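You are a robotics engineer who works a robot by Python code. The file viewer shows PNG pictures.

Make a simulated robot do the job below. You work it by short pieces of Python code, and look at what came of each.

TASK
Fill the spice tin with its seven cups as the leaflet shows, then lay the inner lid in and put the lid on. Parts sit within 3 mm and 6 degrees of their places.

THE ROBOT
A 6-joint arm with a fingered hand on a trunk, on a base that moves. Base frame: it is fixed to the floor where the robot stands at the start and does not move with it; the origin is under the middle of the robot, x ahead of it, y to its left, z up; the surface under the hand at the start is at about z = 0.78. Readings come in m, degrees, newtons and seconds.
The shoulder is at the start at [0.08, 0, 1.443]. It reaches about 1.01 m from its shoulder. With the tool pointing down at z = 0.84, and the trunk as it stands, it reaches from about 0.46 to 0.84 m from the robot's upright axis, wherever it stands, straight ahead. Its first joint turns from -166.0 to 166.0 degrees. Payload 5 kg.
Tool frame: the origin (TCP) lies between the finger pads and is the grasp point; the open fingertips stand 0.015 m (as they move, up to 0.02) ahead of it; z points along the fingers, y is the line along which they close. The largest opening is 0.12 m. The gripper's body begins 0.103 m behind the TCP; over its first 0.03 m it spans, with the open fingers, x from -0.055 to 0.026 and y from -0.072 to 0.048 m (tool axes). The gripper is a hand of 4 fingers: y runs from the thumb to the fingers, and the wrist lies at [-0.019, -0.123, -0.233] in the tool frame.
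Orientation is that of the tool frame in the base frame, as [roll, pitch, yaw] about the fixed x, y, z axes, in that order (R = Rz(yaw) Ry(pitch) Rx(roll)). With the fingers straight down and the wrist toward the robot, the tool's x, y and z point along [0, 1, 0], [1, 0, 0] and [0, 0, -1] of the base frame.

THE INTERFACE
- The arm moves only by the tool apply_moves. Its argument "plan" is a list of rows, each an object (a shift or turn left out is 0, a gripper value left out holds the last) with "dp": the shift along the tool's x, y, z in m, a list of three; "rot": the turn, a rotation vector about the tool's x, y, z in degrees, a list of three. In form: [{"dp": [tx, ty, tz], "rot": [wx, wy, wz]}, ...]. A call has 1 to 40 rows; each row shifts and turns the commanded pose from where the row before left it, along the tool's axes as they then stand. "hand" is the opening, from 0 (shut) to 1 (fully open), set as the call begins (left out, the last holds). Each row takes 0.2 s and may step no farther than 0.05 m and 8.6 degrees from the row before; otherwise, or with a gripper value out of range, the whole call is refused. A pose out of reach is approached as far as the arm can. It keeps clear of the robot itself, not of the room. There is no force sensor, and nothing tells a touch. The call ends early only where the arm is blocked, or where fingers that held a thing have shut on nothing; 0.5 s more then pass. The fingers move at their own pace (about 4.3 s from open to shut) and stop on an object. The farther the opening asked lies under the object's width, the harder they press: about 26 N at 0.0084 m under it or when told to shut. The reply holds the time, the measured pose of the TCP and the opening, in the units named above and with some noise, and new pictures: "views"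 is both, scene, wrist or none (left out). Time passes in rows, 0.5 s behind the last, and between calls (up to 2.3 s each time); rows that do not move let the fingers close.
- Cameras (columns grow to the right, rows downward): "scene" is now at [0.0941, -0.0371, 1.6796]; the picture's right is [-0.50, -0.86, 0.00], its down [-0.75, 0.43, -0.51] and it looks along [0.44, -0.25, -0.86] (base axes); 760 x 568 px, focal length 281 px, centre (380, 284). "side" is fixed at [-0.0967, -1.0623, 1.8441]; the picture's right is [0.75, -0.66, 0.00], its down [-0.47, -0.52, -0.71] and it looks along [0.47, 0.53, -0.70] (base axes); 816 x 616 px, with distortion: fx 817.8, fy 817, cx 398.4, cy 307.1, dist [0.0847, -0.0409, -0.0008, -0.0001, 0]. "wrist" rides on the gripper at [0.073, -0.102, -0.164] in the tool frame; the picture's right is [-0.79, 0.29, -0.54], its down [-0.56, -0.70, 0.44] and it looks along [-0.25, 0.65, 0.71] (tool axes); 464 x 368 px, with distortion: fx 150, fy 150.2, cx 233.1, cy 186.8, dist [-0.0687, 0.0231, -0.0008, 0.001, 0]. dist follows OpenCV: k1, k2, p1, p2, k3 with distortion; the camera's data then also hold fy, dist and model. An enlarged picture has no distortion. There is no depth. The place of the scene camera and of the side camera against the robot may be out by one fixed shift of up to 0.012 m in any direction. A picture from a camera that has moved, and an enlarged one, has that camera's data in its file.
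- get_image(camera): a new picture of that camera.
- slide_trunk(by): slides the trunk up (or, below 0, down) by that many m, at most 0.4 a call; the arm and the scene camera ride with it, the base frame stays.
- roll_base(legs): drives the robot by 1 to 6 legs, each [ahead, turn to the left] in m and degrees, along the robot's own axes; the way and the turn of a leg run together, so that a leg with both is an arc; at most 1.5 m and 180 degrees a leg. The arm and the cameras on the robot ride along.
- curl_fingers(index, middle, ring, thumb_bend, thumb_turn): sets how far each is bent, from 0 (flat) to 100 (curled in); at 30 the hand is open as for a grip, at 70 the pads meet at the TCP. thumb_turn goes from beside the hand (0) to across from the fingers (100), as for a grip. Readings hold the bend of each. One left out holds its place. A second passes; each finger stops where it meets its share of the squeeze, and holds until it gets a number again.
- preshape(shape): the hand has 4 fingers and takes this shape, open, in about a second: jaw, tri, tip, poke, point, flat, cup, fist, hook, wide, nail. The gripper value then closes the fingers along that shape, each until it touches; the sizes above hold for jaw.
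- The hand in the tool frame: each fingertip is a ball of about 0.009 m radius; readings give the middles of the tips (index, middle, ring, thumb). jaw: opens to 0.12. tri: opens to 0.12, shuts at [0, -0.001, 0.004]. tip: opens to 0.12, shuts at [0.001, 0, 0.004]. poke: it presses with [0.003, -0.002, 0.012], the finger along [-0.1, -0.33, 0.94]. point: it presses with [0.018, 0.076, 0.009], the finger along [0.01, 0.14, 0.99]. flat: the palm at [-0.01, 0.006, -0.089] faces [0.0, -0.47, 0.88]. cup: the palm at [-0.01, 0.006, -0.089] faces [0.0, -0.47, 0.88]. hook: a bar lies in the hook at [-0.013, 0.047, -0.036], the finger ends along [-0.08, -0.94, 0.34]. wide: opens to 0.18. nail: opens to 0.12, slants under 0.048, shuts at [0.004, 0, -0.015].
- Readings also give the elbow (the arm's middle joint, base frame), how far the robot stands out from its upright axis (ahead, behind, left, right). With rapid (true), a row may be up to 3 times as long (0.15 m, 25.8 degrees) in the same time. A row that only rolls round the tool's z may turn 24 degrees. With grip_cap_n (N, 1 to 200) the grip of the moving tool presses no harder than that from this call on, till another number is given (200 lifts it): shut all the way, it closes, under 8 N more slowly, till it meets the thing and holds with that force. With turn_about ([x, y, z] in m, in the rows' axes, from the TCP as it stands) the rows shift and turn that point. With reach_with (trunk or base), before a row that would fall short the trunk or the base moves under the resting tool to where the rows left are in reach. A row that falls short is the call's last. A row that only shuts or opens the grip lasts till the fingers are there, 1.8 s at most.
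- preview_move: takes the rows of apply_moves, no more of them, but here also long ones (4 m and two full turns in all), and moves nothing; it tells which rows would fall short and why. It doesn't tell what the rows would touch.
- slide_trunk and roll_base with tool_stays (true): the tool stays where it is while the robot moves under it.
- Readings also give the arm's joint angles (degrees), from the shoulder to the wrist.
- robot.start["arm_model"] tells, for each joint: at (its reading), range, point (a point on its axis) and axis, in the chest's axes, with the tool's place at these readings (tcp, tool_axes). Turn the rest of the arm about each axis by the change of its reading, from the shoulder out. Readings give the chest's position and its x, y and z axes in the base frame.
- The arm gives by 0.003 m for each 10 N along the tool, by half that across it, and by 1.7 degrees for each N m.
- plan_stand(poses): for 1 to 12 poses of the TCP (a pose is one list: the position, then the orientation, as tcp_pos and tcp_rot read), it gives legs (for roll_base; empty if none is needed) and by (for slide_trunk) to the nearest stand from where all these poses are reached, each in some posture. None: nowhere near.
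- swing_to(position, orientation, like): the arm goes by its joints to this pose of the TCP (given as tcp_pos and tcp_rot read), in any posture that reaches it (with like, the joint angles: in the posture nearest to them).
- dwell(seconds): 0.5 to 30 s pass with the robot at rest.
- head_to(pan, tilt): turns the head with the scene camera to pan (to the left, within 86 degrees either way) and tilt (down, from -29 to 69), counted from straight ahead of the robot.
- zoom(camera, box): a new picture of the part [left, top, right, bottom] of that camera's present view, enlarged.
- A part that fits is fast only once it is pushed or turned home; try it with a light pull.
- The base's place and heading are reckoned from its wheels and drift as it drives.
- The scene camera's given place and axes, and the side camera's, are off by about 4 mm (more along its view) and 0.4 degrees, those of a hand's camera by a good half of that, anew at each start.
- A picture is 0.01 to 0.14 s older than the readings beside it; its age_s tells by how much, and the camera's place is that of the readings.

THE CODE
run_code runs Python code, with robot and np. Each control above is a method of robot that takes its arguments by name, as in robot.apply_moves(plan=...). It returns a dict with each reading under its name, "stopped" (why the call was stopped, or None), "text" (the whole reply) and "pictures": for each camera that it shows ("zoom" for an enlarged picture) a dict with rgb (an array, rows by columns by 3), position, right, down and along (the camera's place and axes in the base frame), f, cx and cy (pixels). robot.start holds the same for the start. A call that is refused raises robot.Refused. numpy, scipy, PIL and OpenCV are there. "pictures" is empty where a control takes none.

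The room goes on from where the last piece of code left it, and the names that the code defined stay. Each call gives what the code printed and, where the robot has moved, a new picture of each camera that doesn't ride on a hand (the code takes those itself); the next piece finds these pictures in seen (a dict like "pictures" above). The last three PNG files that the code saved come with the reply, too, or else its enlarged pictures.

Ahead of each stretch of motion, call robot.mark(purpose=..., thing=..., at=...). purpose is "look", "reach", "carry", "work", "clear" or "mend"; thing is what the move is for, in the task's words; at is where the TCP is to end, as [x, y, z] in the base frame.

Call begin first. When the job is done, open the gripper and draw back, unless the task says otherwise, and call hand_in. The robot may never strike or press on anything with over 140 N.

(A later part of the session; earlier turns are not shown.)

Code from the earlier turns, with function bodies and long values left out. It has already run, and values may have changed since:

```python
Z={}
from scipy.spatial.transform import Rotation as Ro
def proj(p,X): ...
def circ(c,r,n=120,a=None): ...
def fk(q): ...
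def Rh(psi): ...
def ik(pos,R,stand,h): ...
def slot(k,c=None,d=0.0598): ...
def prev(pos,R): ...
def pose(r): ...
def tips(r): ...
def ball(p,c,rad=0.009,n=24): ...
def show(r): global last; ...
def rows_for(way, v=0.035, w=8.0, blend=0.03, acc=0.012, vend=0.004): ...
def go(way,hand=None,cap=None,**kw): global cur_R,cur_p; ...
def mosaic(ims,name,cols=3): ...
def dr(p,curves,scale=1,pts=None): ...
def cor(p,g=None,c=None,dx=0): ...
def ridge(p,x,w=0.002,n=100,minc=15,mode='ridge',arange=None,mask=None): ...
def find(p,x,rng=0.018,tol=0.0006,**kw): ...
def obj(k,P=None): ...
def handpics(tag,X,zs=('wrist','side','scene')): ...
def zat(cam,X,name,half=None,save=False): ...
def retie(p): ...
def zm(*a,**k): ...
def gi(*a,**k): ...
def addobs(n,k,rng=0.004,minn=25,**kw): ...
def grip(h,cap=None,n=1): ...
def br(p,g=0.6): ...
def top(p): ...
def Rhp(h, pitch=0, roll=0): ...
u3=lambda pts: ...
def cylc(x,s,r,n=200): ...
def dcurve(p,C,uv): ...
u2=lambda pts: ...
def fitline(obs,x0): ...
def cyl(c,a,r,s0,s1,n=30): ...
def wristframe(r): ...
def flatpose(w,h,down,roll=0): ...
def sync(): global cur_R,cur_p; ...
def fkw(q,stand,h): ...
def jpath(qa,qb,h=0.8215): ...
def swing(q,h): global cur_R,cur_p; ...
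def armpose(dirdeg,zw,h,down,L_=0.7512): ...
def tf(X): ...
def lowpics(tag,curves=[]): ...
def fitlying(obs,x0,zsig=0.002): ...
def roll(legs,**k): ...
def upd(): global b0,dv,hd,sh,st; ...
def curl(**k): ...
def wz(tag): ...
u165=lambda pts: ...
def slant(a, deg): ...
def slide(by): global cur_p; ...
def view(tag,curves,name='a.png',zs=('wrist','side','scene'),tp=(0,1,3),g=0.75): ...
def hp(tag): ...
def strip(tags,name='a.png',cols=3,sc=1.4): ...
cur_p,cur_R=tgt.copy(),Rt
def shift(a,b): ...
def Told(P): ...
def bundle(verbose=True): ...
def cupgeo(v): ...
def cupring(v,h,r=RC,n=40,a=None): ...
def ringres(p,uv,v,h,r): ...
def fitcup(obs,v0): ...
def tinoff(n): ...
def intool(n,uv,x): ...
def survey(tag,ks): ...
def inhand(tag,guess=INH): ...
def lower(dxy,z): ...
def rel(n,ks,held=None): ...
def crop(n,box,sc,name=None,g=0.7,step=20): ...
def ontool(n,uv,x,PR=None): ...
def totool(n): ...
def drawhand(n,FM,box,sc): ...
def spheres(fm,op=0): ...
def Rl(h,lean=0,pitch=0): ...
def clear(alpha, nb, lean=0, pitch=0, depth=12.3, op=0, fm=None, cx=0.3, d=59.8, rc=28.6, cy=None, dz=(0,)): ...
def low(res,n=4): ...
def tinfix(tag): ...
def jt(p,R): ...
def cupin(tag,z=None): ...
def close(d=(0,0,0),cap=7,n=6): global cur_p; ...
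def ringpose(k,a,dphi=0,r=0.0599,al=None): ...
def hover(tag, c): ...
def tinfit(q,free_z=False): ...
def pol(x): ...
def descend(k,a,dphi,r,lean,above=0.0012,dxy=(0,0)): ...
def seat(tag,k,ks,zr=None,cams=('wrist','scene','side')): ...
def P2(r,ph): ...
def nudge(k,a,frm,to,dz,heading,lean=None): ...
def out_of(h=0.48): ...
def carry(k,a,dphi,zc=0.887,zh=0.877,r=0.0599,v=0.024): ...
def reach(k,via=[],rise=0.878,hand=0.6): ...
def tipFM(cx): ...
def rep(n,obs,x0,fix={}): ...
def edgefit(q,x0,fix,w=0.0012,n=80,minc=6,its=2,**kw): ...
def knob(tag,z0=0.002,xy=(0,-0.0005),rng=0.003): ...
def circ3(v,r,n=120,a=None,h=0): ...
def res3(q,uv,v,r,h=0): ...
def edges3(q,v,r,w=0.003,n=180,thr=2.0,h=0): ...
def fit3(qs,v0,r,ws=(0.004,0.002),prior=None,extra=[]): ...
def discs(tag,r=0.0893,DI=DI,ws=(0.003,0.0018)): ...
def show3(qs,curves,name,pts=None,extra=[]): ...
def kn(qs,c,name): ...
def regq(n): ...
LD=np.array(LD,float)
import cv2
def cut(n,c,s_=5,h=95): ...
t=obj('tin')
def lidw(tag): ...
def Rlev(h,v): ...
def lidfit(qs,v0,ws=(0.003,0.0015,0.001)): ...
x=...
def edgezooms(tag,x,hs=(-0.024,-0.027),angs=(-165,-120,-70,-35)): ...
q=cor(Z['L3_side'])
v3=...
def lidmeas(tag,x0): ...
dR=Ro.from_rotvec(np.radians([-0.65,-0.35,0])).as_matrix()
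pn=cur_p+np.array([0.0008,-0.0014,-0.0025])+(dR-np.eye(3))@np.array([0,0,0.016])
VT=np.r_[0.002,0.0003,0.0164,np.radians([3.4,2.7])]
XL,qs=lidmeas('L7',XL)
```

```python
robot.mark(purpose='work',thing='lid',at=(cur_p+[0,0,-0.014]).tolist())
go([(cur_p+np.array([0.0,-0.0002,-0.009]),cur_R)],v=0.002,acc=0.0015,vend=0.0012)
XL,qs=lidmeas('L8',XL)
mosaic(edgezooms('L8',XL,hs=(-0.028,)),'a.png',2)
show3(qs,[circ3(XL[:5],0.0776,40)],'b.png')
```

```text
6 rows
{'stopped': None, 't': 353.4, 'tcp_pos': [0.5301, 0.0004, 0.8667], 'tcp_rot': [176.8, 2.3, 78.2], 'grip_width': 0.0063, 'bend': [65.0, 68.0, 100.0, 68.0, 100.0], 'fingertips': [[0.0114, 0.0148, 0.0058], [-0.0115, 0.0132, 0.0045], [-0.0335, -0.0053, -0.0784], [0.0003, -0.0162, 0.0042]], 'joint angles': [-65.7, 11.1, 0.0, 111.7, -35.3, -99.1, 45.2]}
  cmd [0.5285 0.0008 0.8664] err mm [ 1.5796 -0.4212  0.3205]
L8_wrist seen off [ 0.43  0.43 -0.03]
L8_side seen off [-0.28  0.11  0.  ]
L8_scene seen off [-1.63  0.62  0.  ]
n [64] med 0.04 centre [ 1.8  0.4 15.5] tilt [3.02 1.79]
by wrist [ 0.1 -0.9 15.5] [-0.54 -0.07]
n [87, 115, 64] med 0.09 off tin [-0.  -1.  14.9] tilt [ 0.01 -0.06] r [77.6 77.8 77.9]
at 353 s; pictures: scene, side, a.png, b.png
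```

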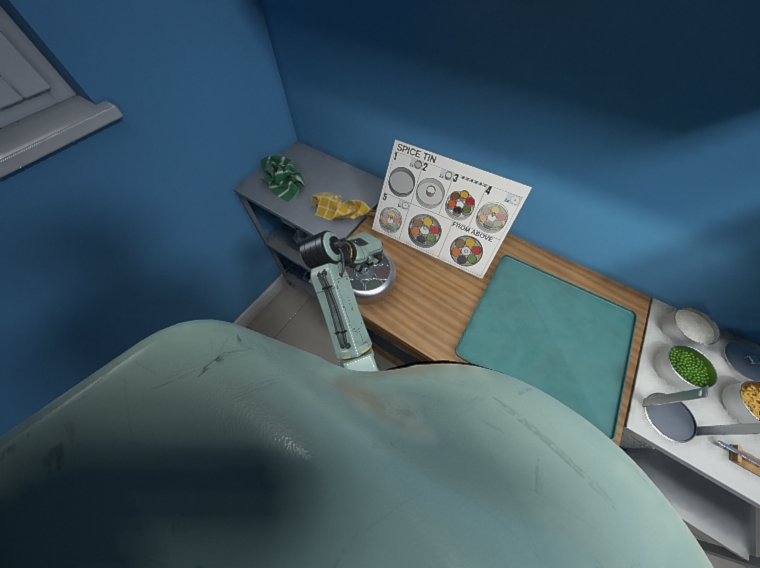

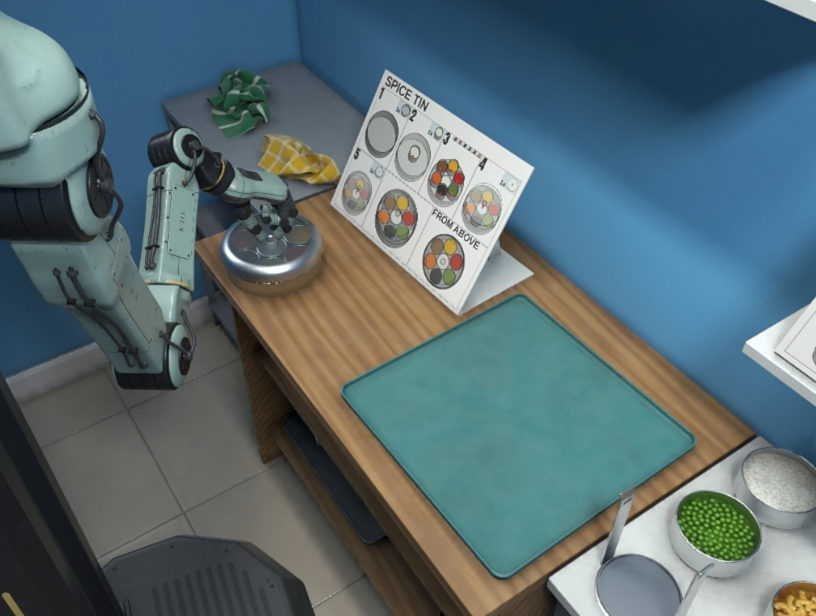

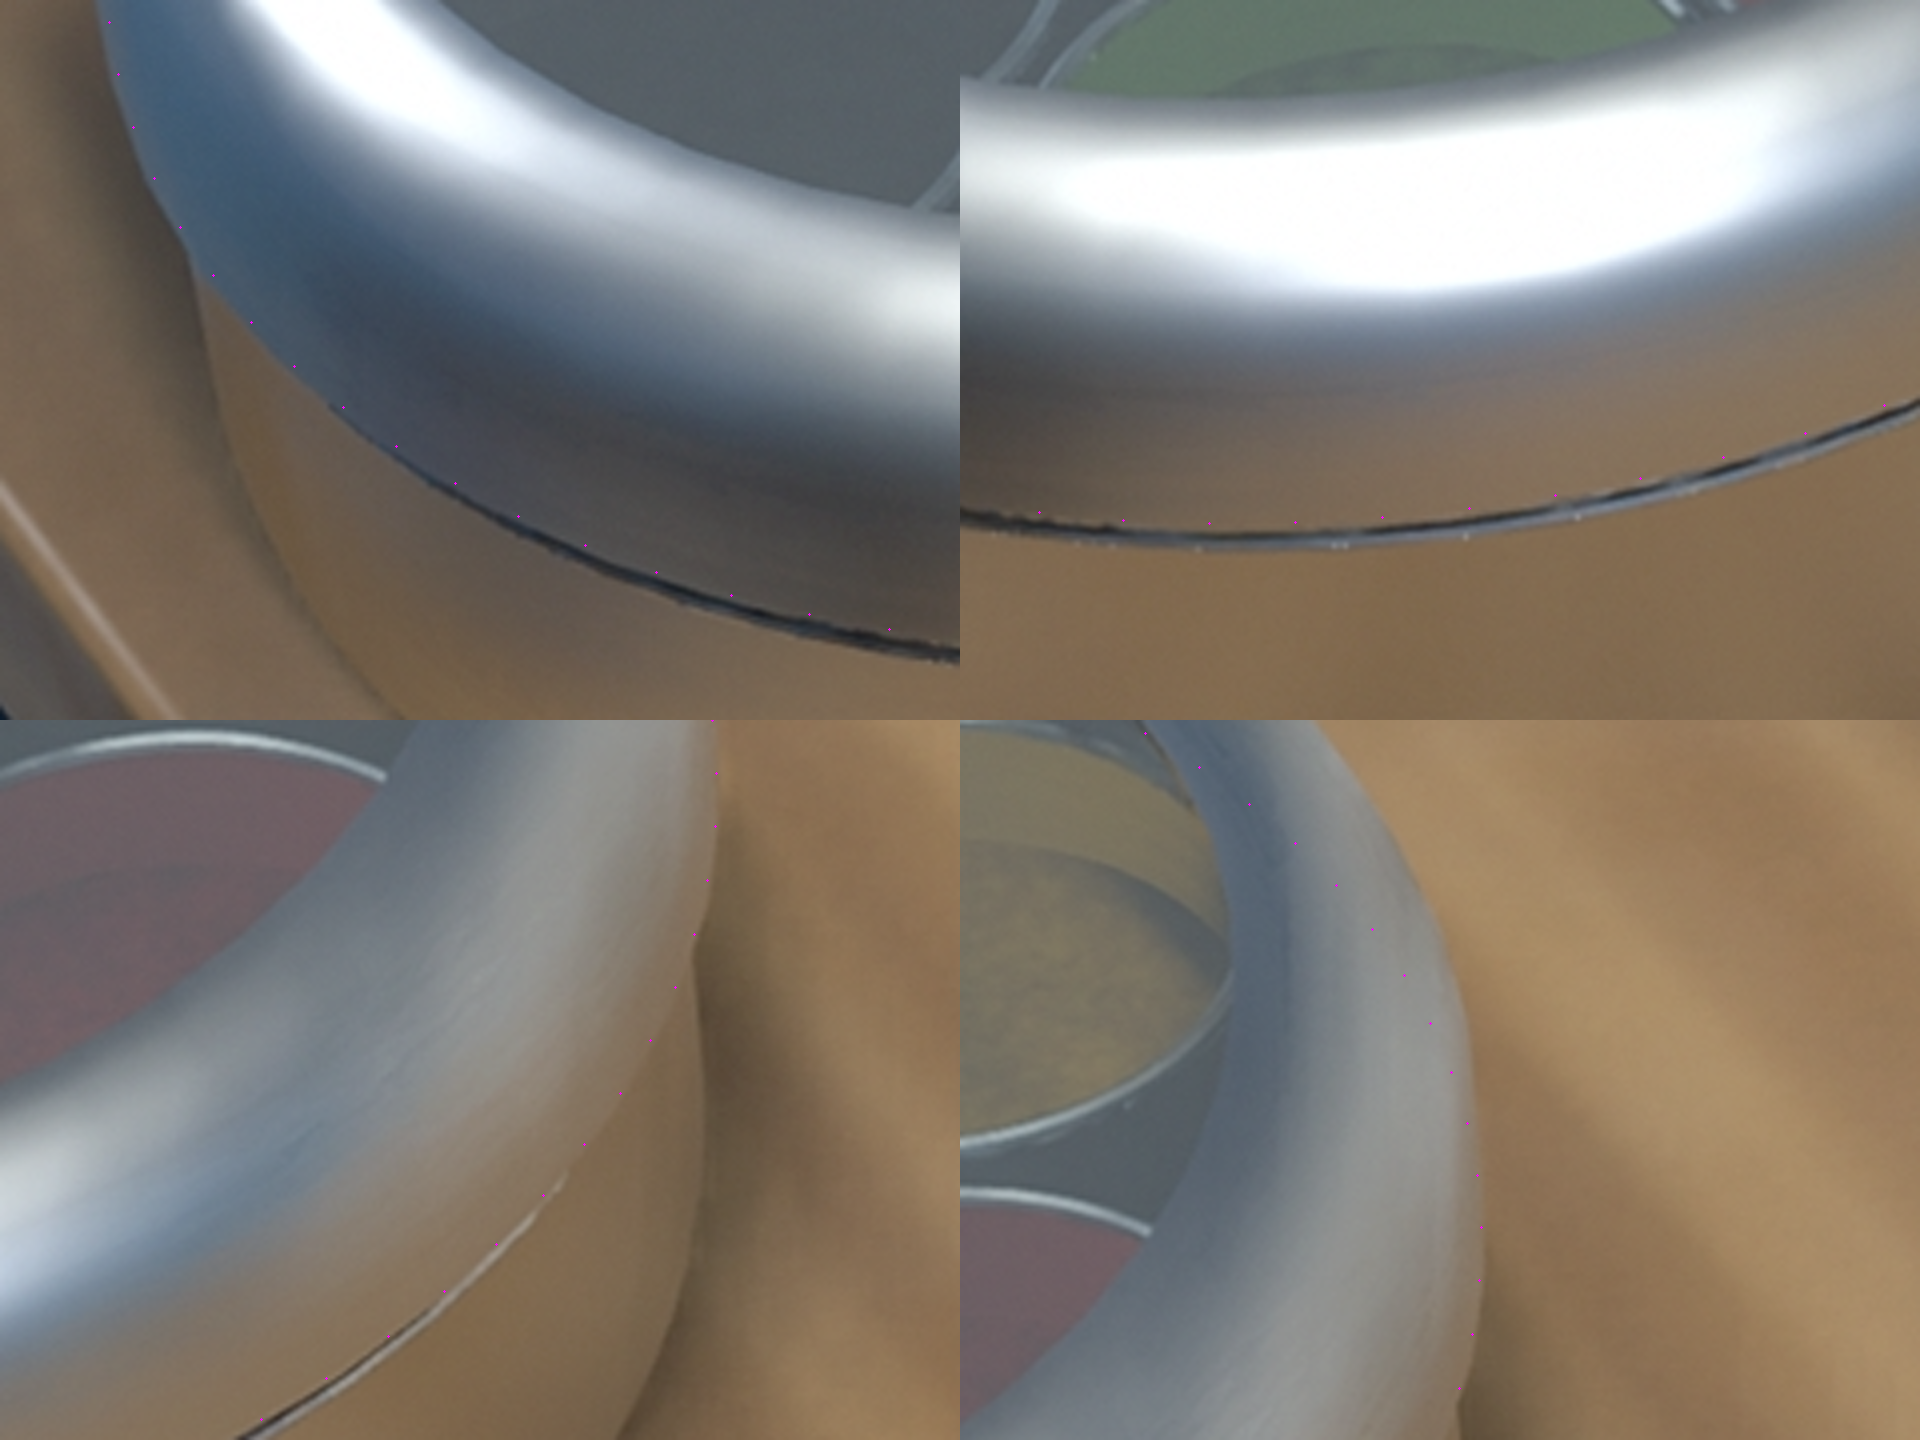

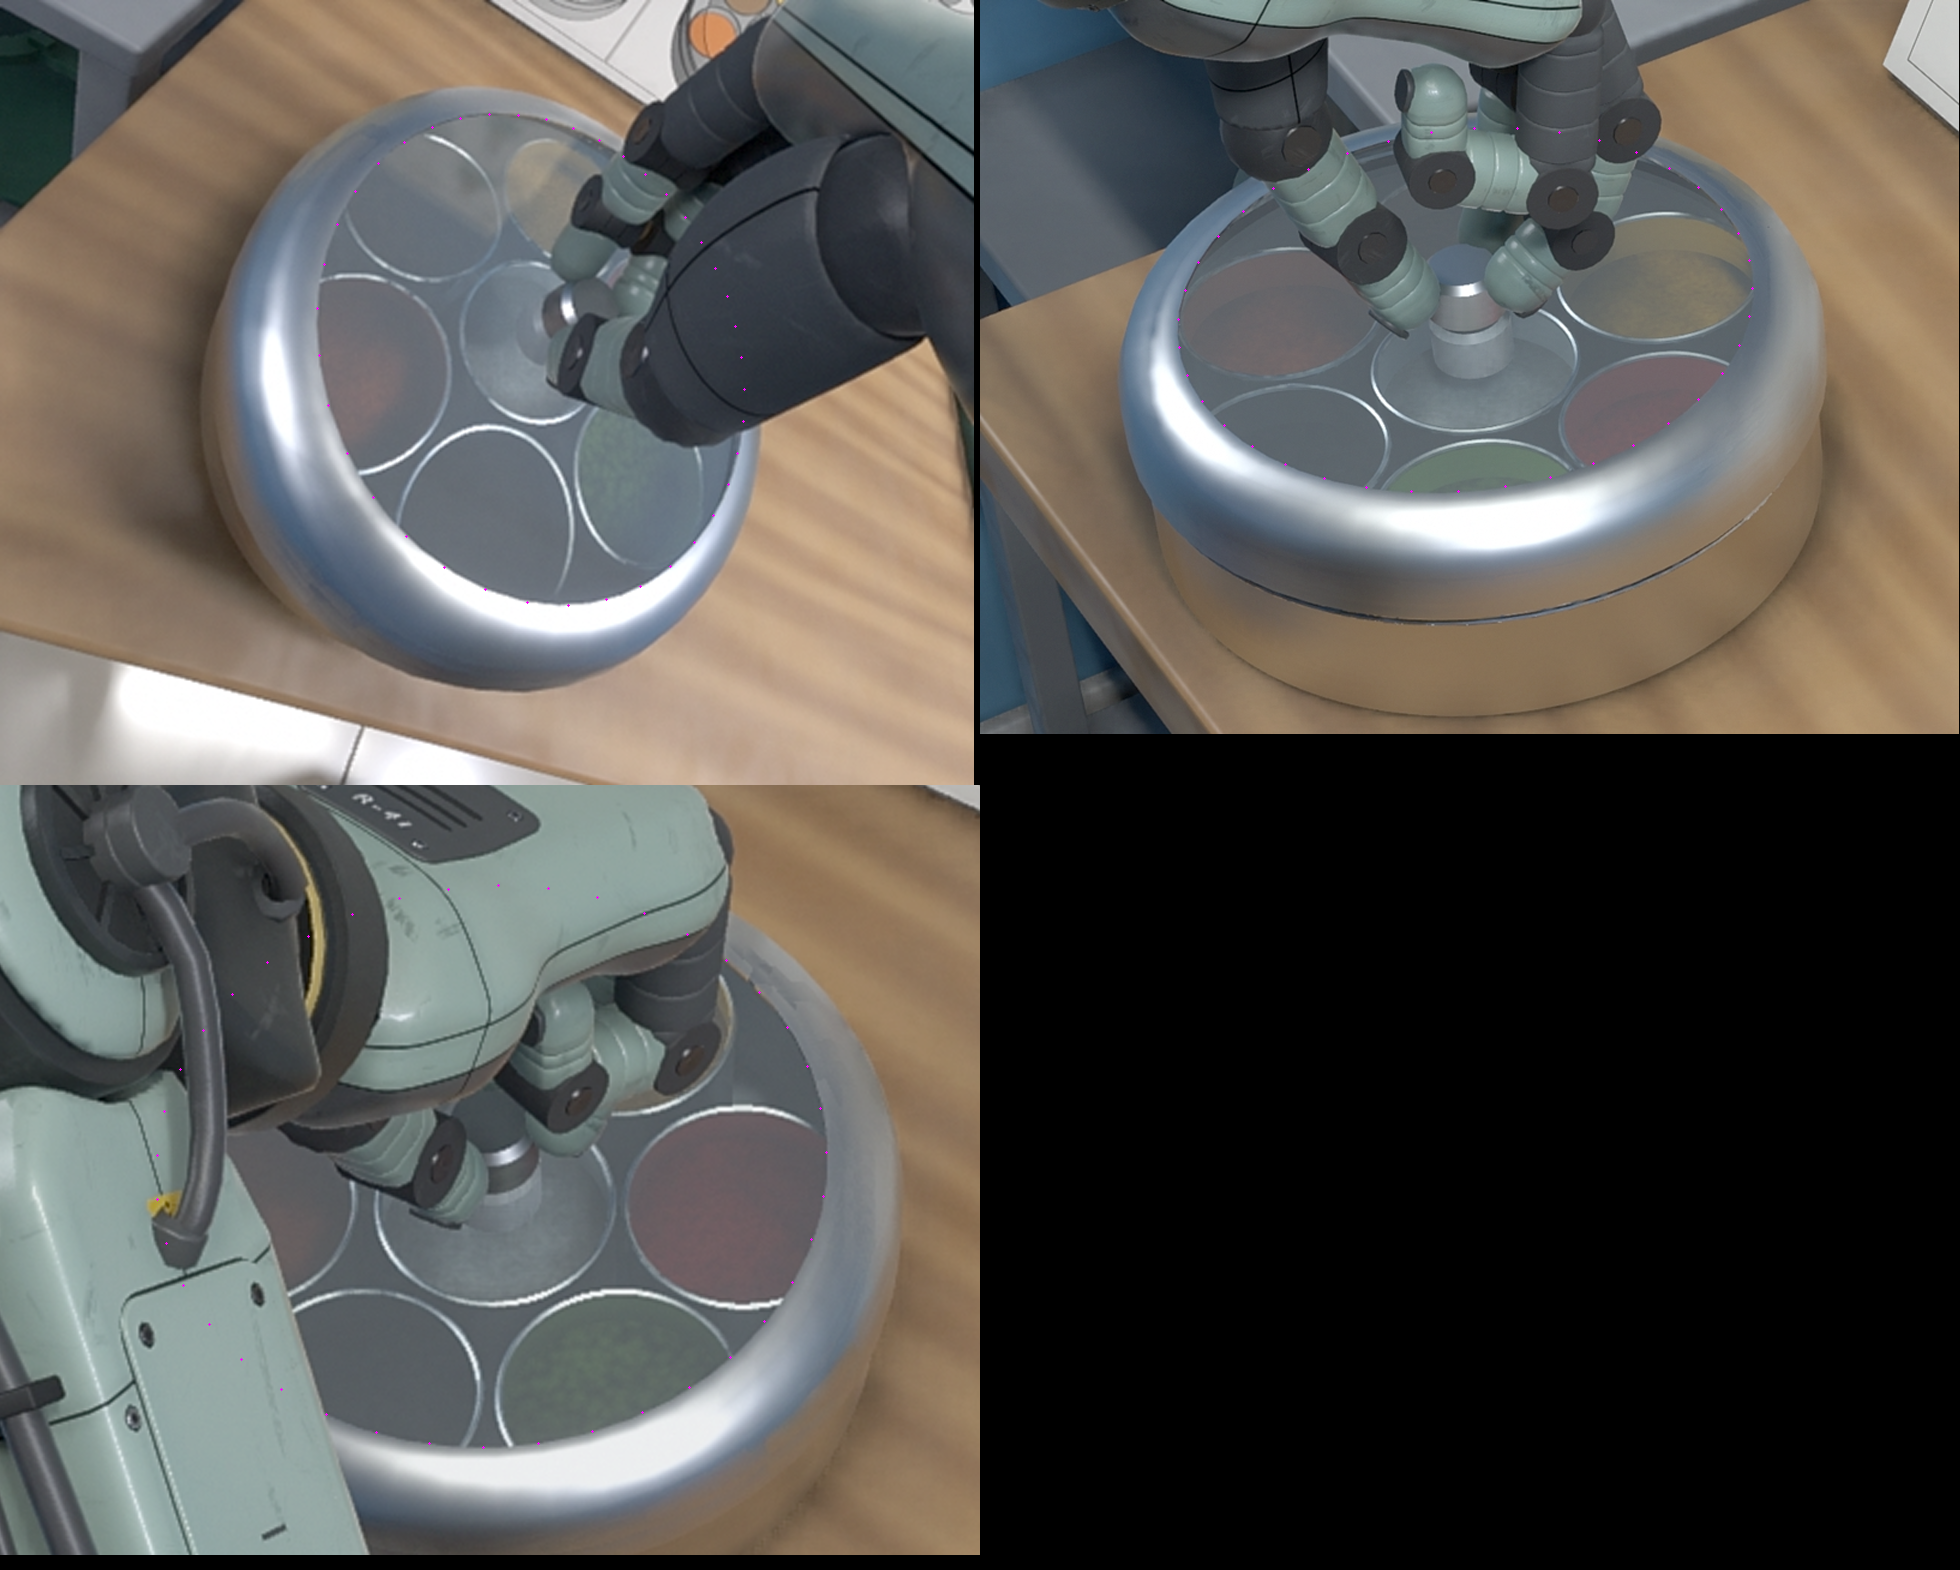

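```python
P_seat=cur_p.copy()
go([(cur_p+np.array([-0.0003,0.0010,-0.008]),cur_R)],v=0.0017,acc=0.0015,vend=0.001)
XL,qs=lidmeas('L9',XL)
mosaic(edgezooms('L9',XL,hs=(-0.028,)),'a.png',2)
show3(qs,[circ3(XL[:5],0.0776,40)],'b.png')
```

```text
6 rows
{'stopped': None, 't': 354.8, 'tcp_pos': [0.5298, 0.0008, 0.8664], 'tcp_rot': [176.9, 1.7, 78.0], 'grip_width': 0.0065, 'bend': [64.0, 68.0, 100.0, 68.0, 100.0], 'fingertips': [[0.0114, 0.0148, 0.0058], [-0.0115, 0.0132, 0.0045], [-0.0335, -0.0053, -0.0784], [-0.0007, -0.0152, 0.0038]], 'joint angles': [-65.6, 11.1, 0.0, 111.6, -35.0, -98.9, 45.7]}
  cmd [0.5282 0.0018 0.8584] err mm [ 1.5796 -1.0212  8.0205]
L9_wrist seen off [0.33 0.7  0.27]
L9_side seen off [-0.27  0.2   0.  ]
L9_scene seen off [-1.61  0.7   0.  ]
n [70] med 0.05 centre [ 1.5  0.7 15.2] tilt [3.   1.73]
by wrist [ 0.1 -1.  15.3] [ 0.01 -0.11]
n [95, 119, 66] med 0.08 off tin [-0.1 -1.  14.9] tilt [ 0.02 -0.05] r [77.5 77.8 77.9]
at 355 s; pictures: scene, side, a.png, b.png
```

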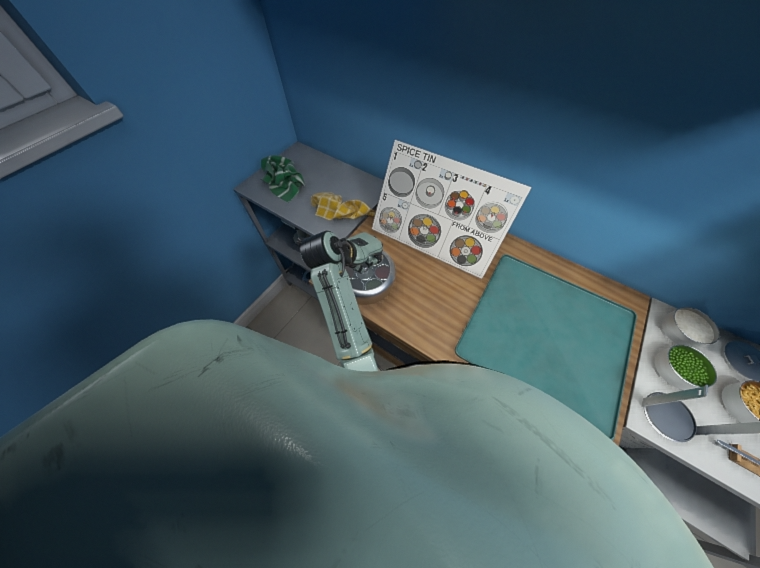

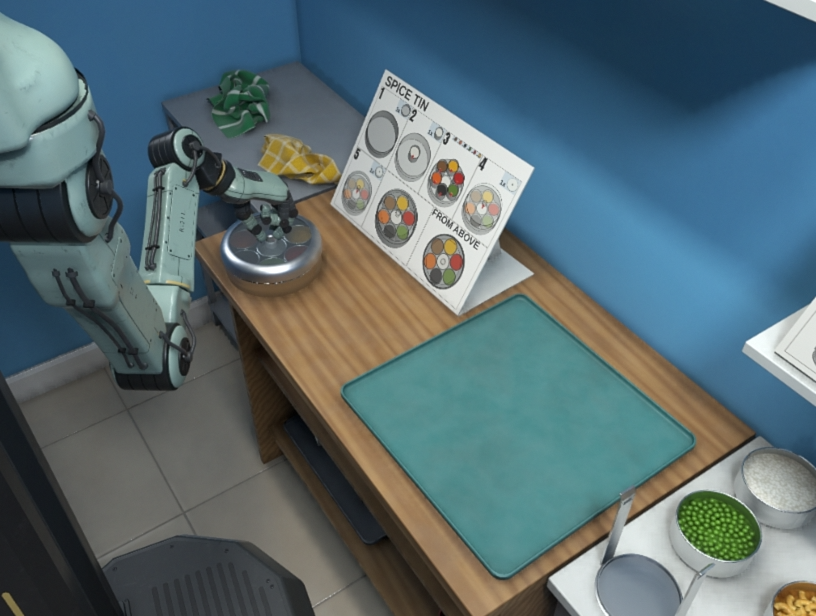

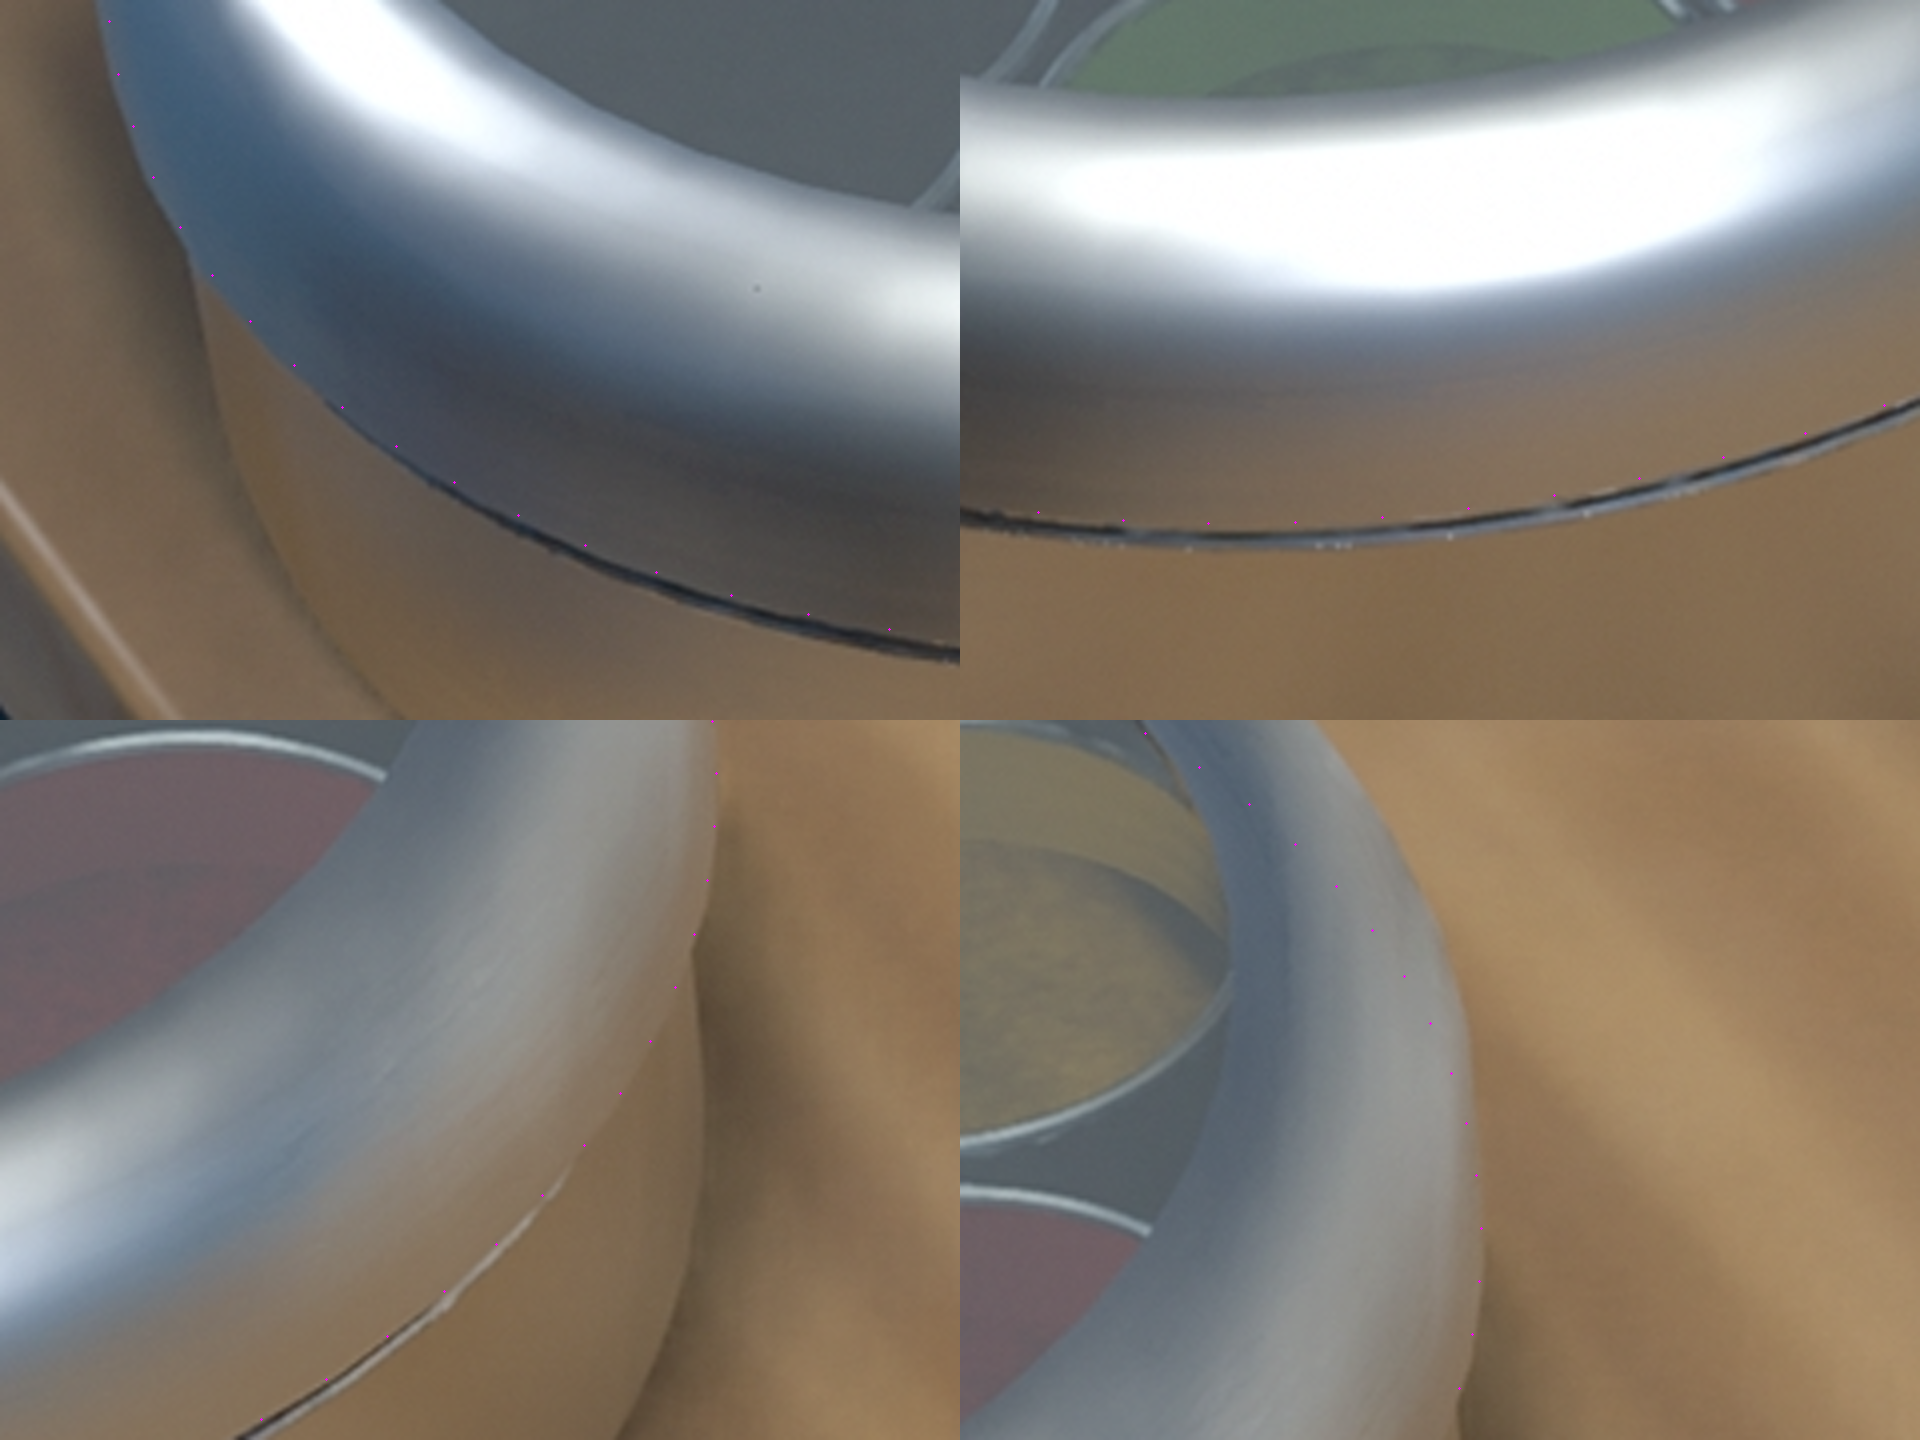

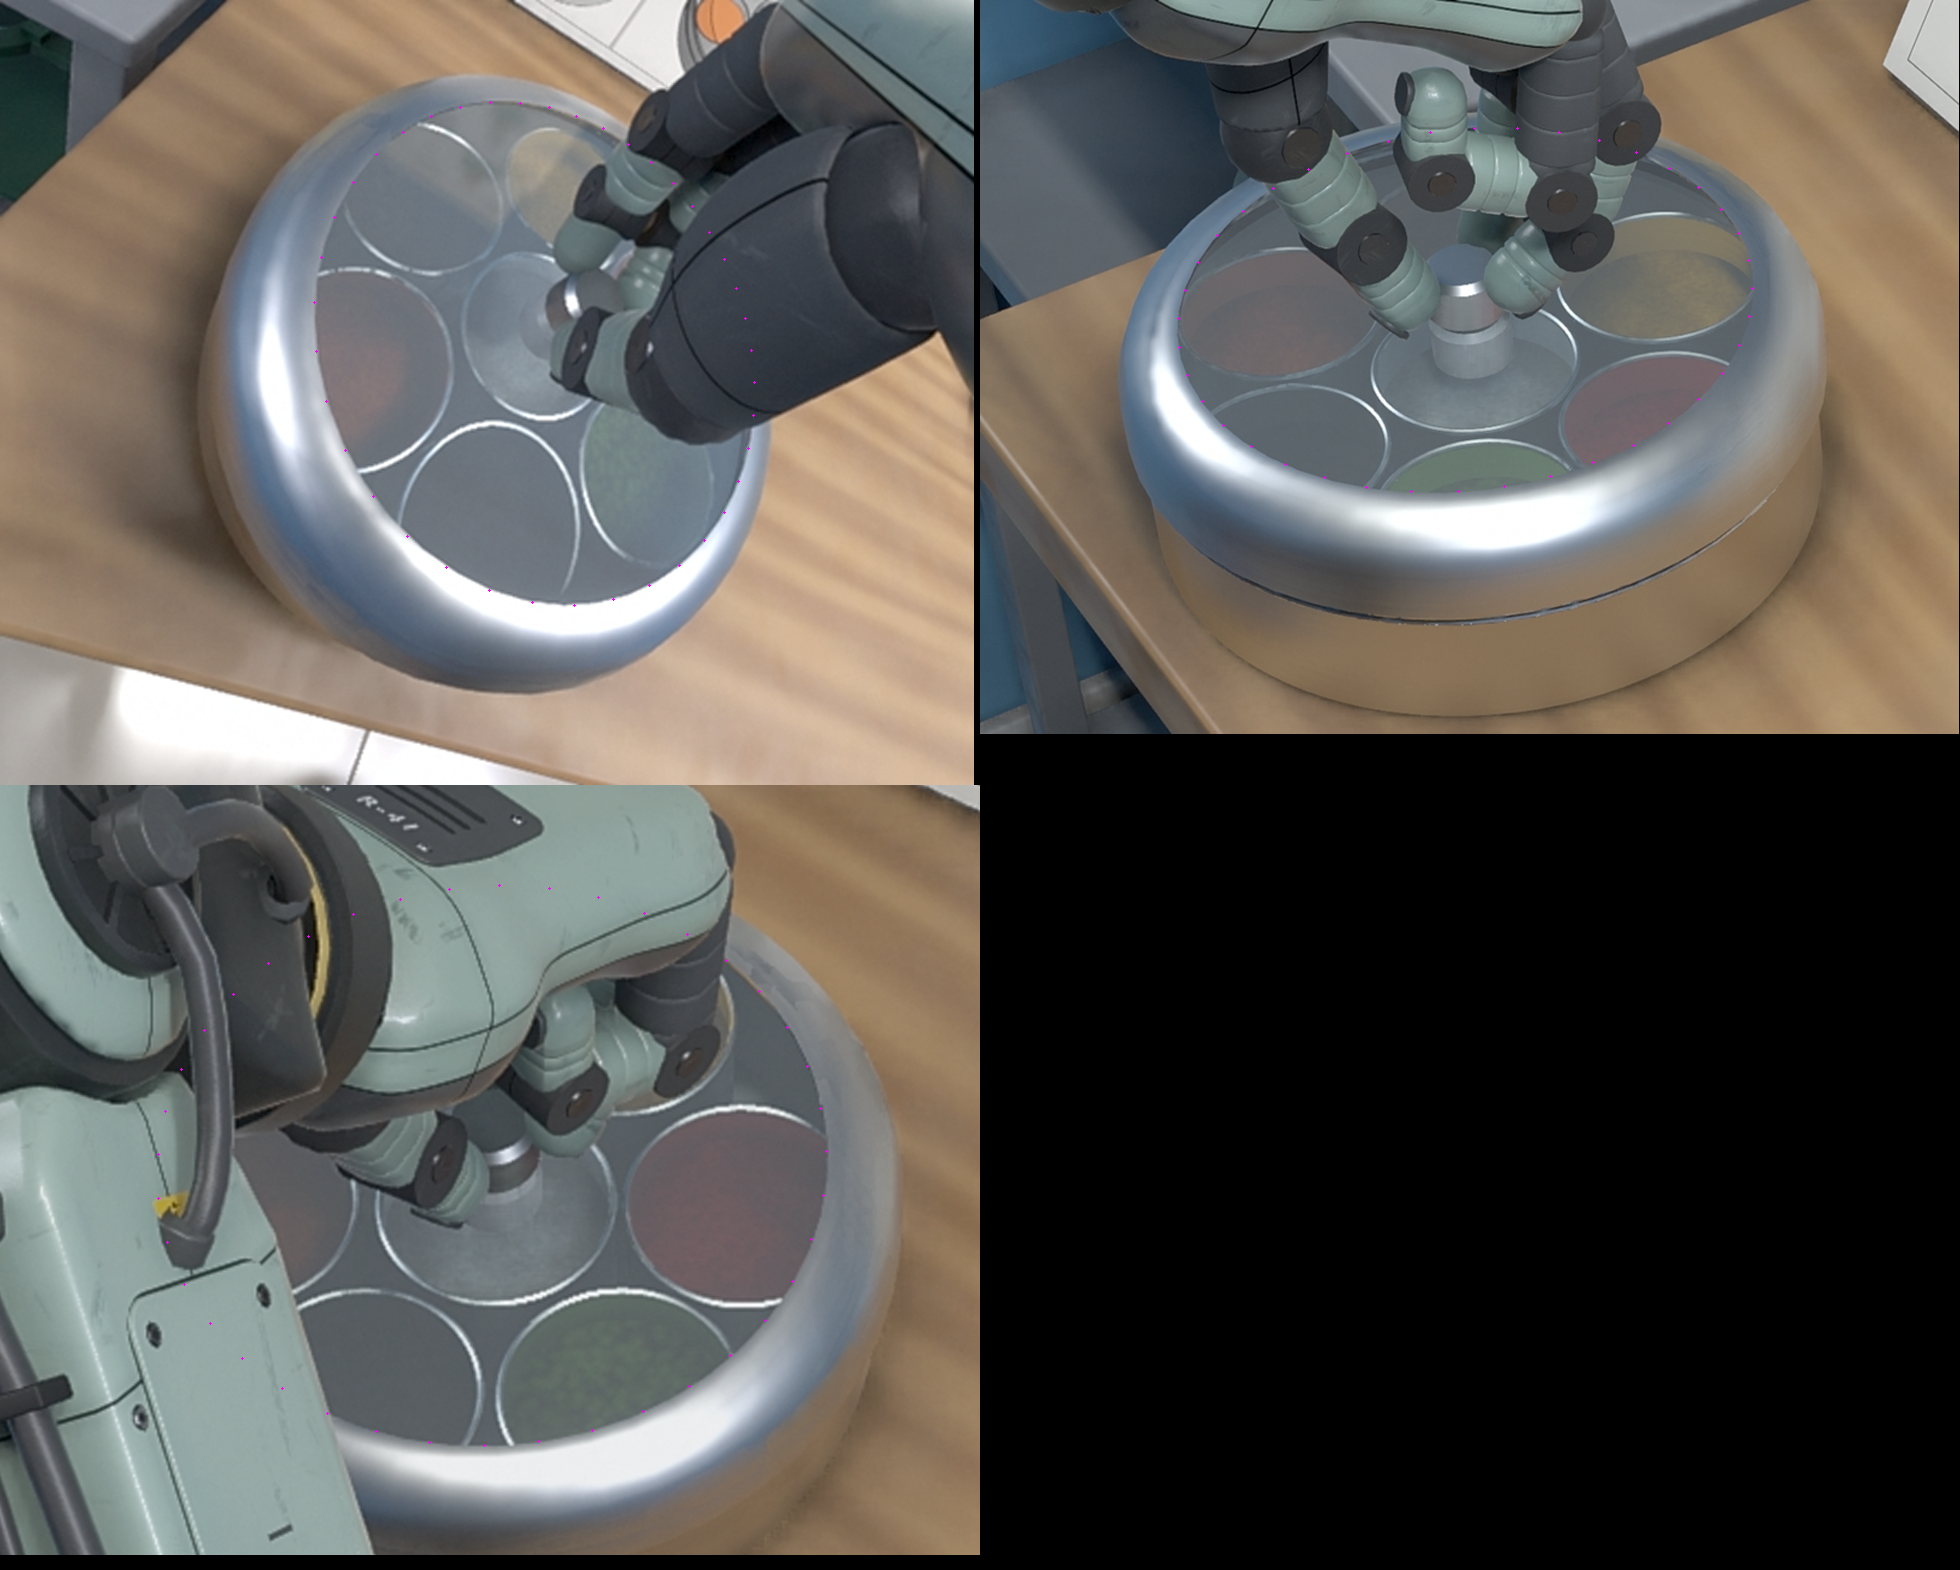

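```python
pp=np.array([cur_p[0],cur_p[1]-0.0004,0.8722])
robot.mark(purpose='work',thing='lid',at=pp.tolist())
go([(pp,cur_R)],v=0.003,acc=0.002,vend=0.0008)
XL,qs=lidmeas('L10',XL)
mosaic(edgezooms('L10',XL,hs=(-0.028,)),'a.png',2)
a=zm('side',[362,185,430,255],'lf6',False); b=zm('scene',[362,184,488,278],'lf6s',False)
mosaic([cv2.resize(a['rgb'],None,fx=1.2,fy=1.2,interpolation=cv2.INTER_CUBIC),cv2.resize(b['rgb'][160:410,255:505],None,fx=3.8,fy=3.8,interpolation=cv2.INTER_CUBIC)],'b.png',2)
```

```text
7 rows
{'stopped': None, 't': 356.7, 'tcp_pos': [0.5292, 0.001, 0.8709], 'tcp_rot': [176.8, 2.1, 78.2], 'grip_width': 0.0064, 'bend': [64.0, 68.0, 100.0, 68.0, 100.0], 'fingertips': [[0.0114, 0.0148, 0.0058], [-0.0115, 0.0132, 0.0045], [-0.0335, -0.0053, -0.0784], [0.0001, -0.0151, 0.0037]], 'joint angles': [-65.7, 11.3, 0.0, 112.2, -35.3, -99.7, 45.0]}
  cmd [0.5282 0.0014 0.8722] err mm [ 0.9796 -0.4212 -1.3   ]
L10_wrist seen off [-0.44  0.21  0.62]
L10_side seen off [-0.28  0.26  0.  ]
L10_scene seen off [-1.73  0.6   0.  ]
n [72] med 0.05 centre [ 1.9  0.7 15.8] tilt [2.87 2.15]
by wrist [ 0.4  0.1 18.8] [-0.02 -0.33]
n [89, 112, 73] med 0.09 off tin [ 0.2  0.1 18.5] tilt [ 0.66 -0.36] r [77.5 77.8 78. ]
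at 357 s; pictures: scene, side, a.png, b.png
```

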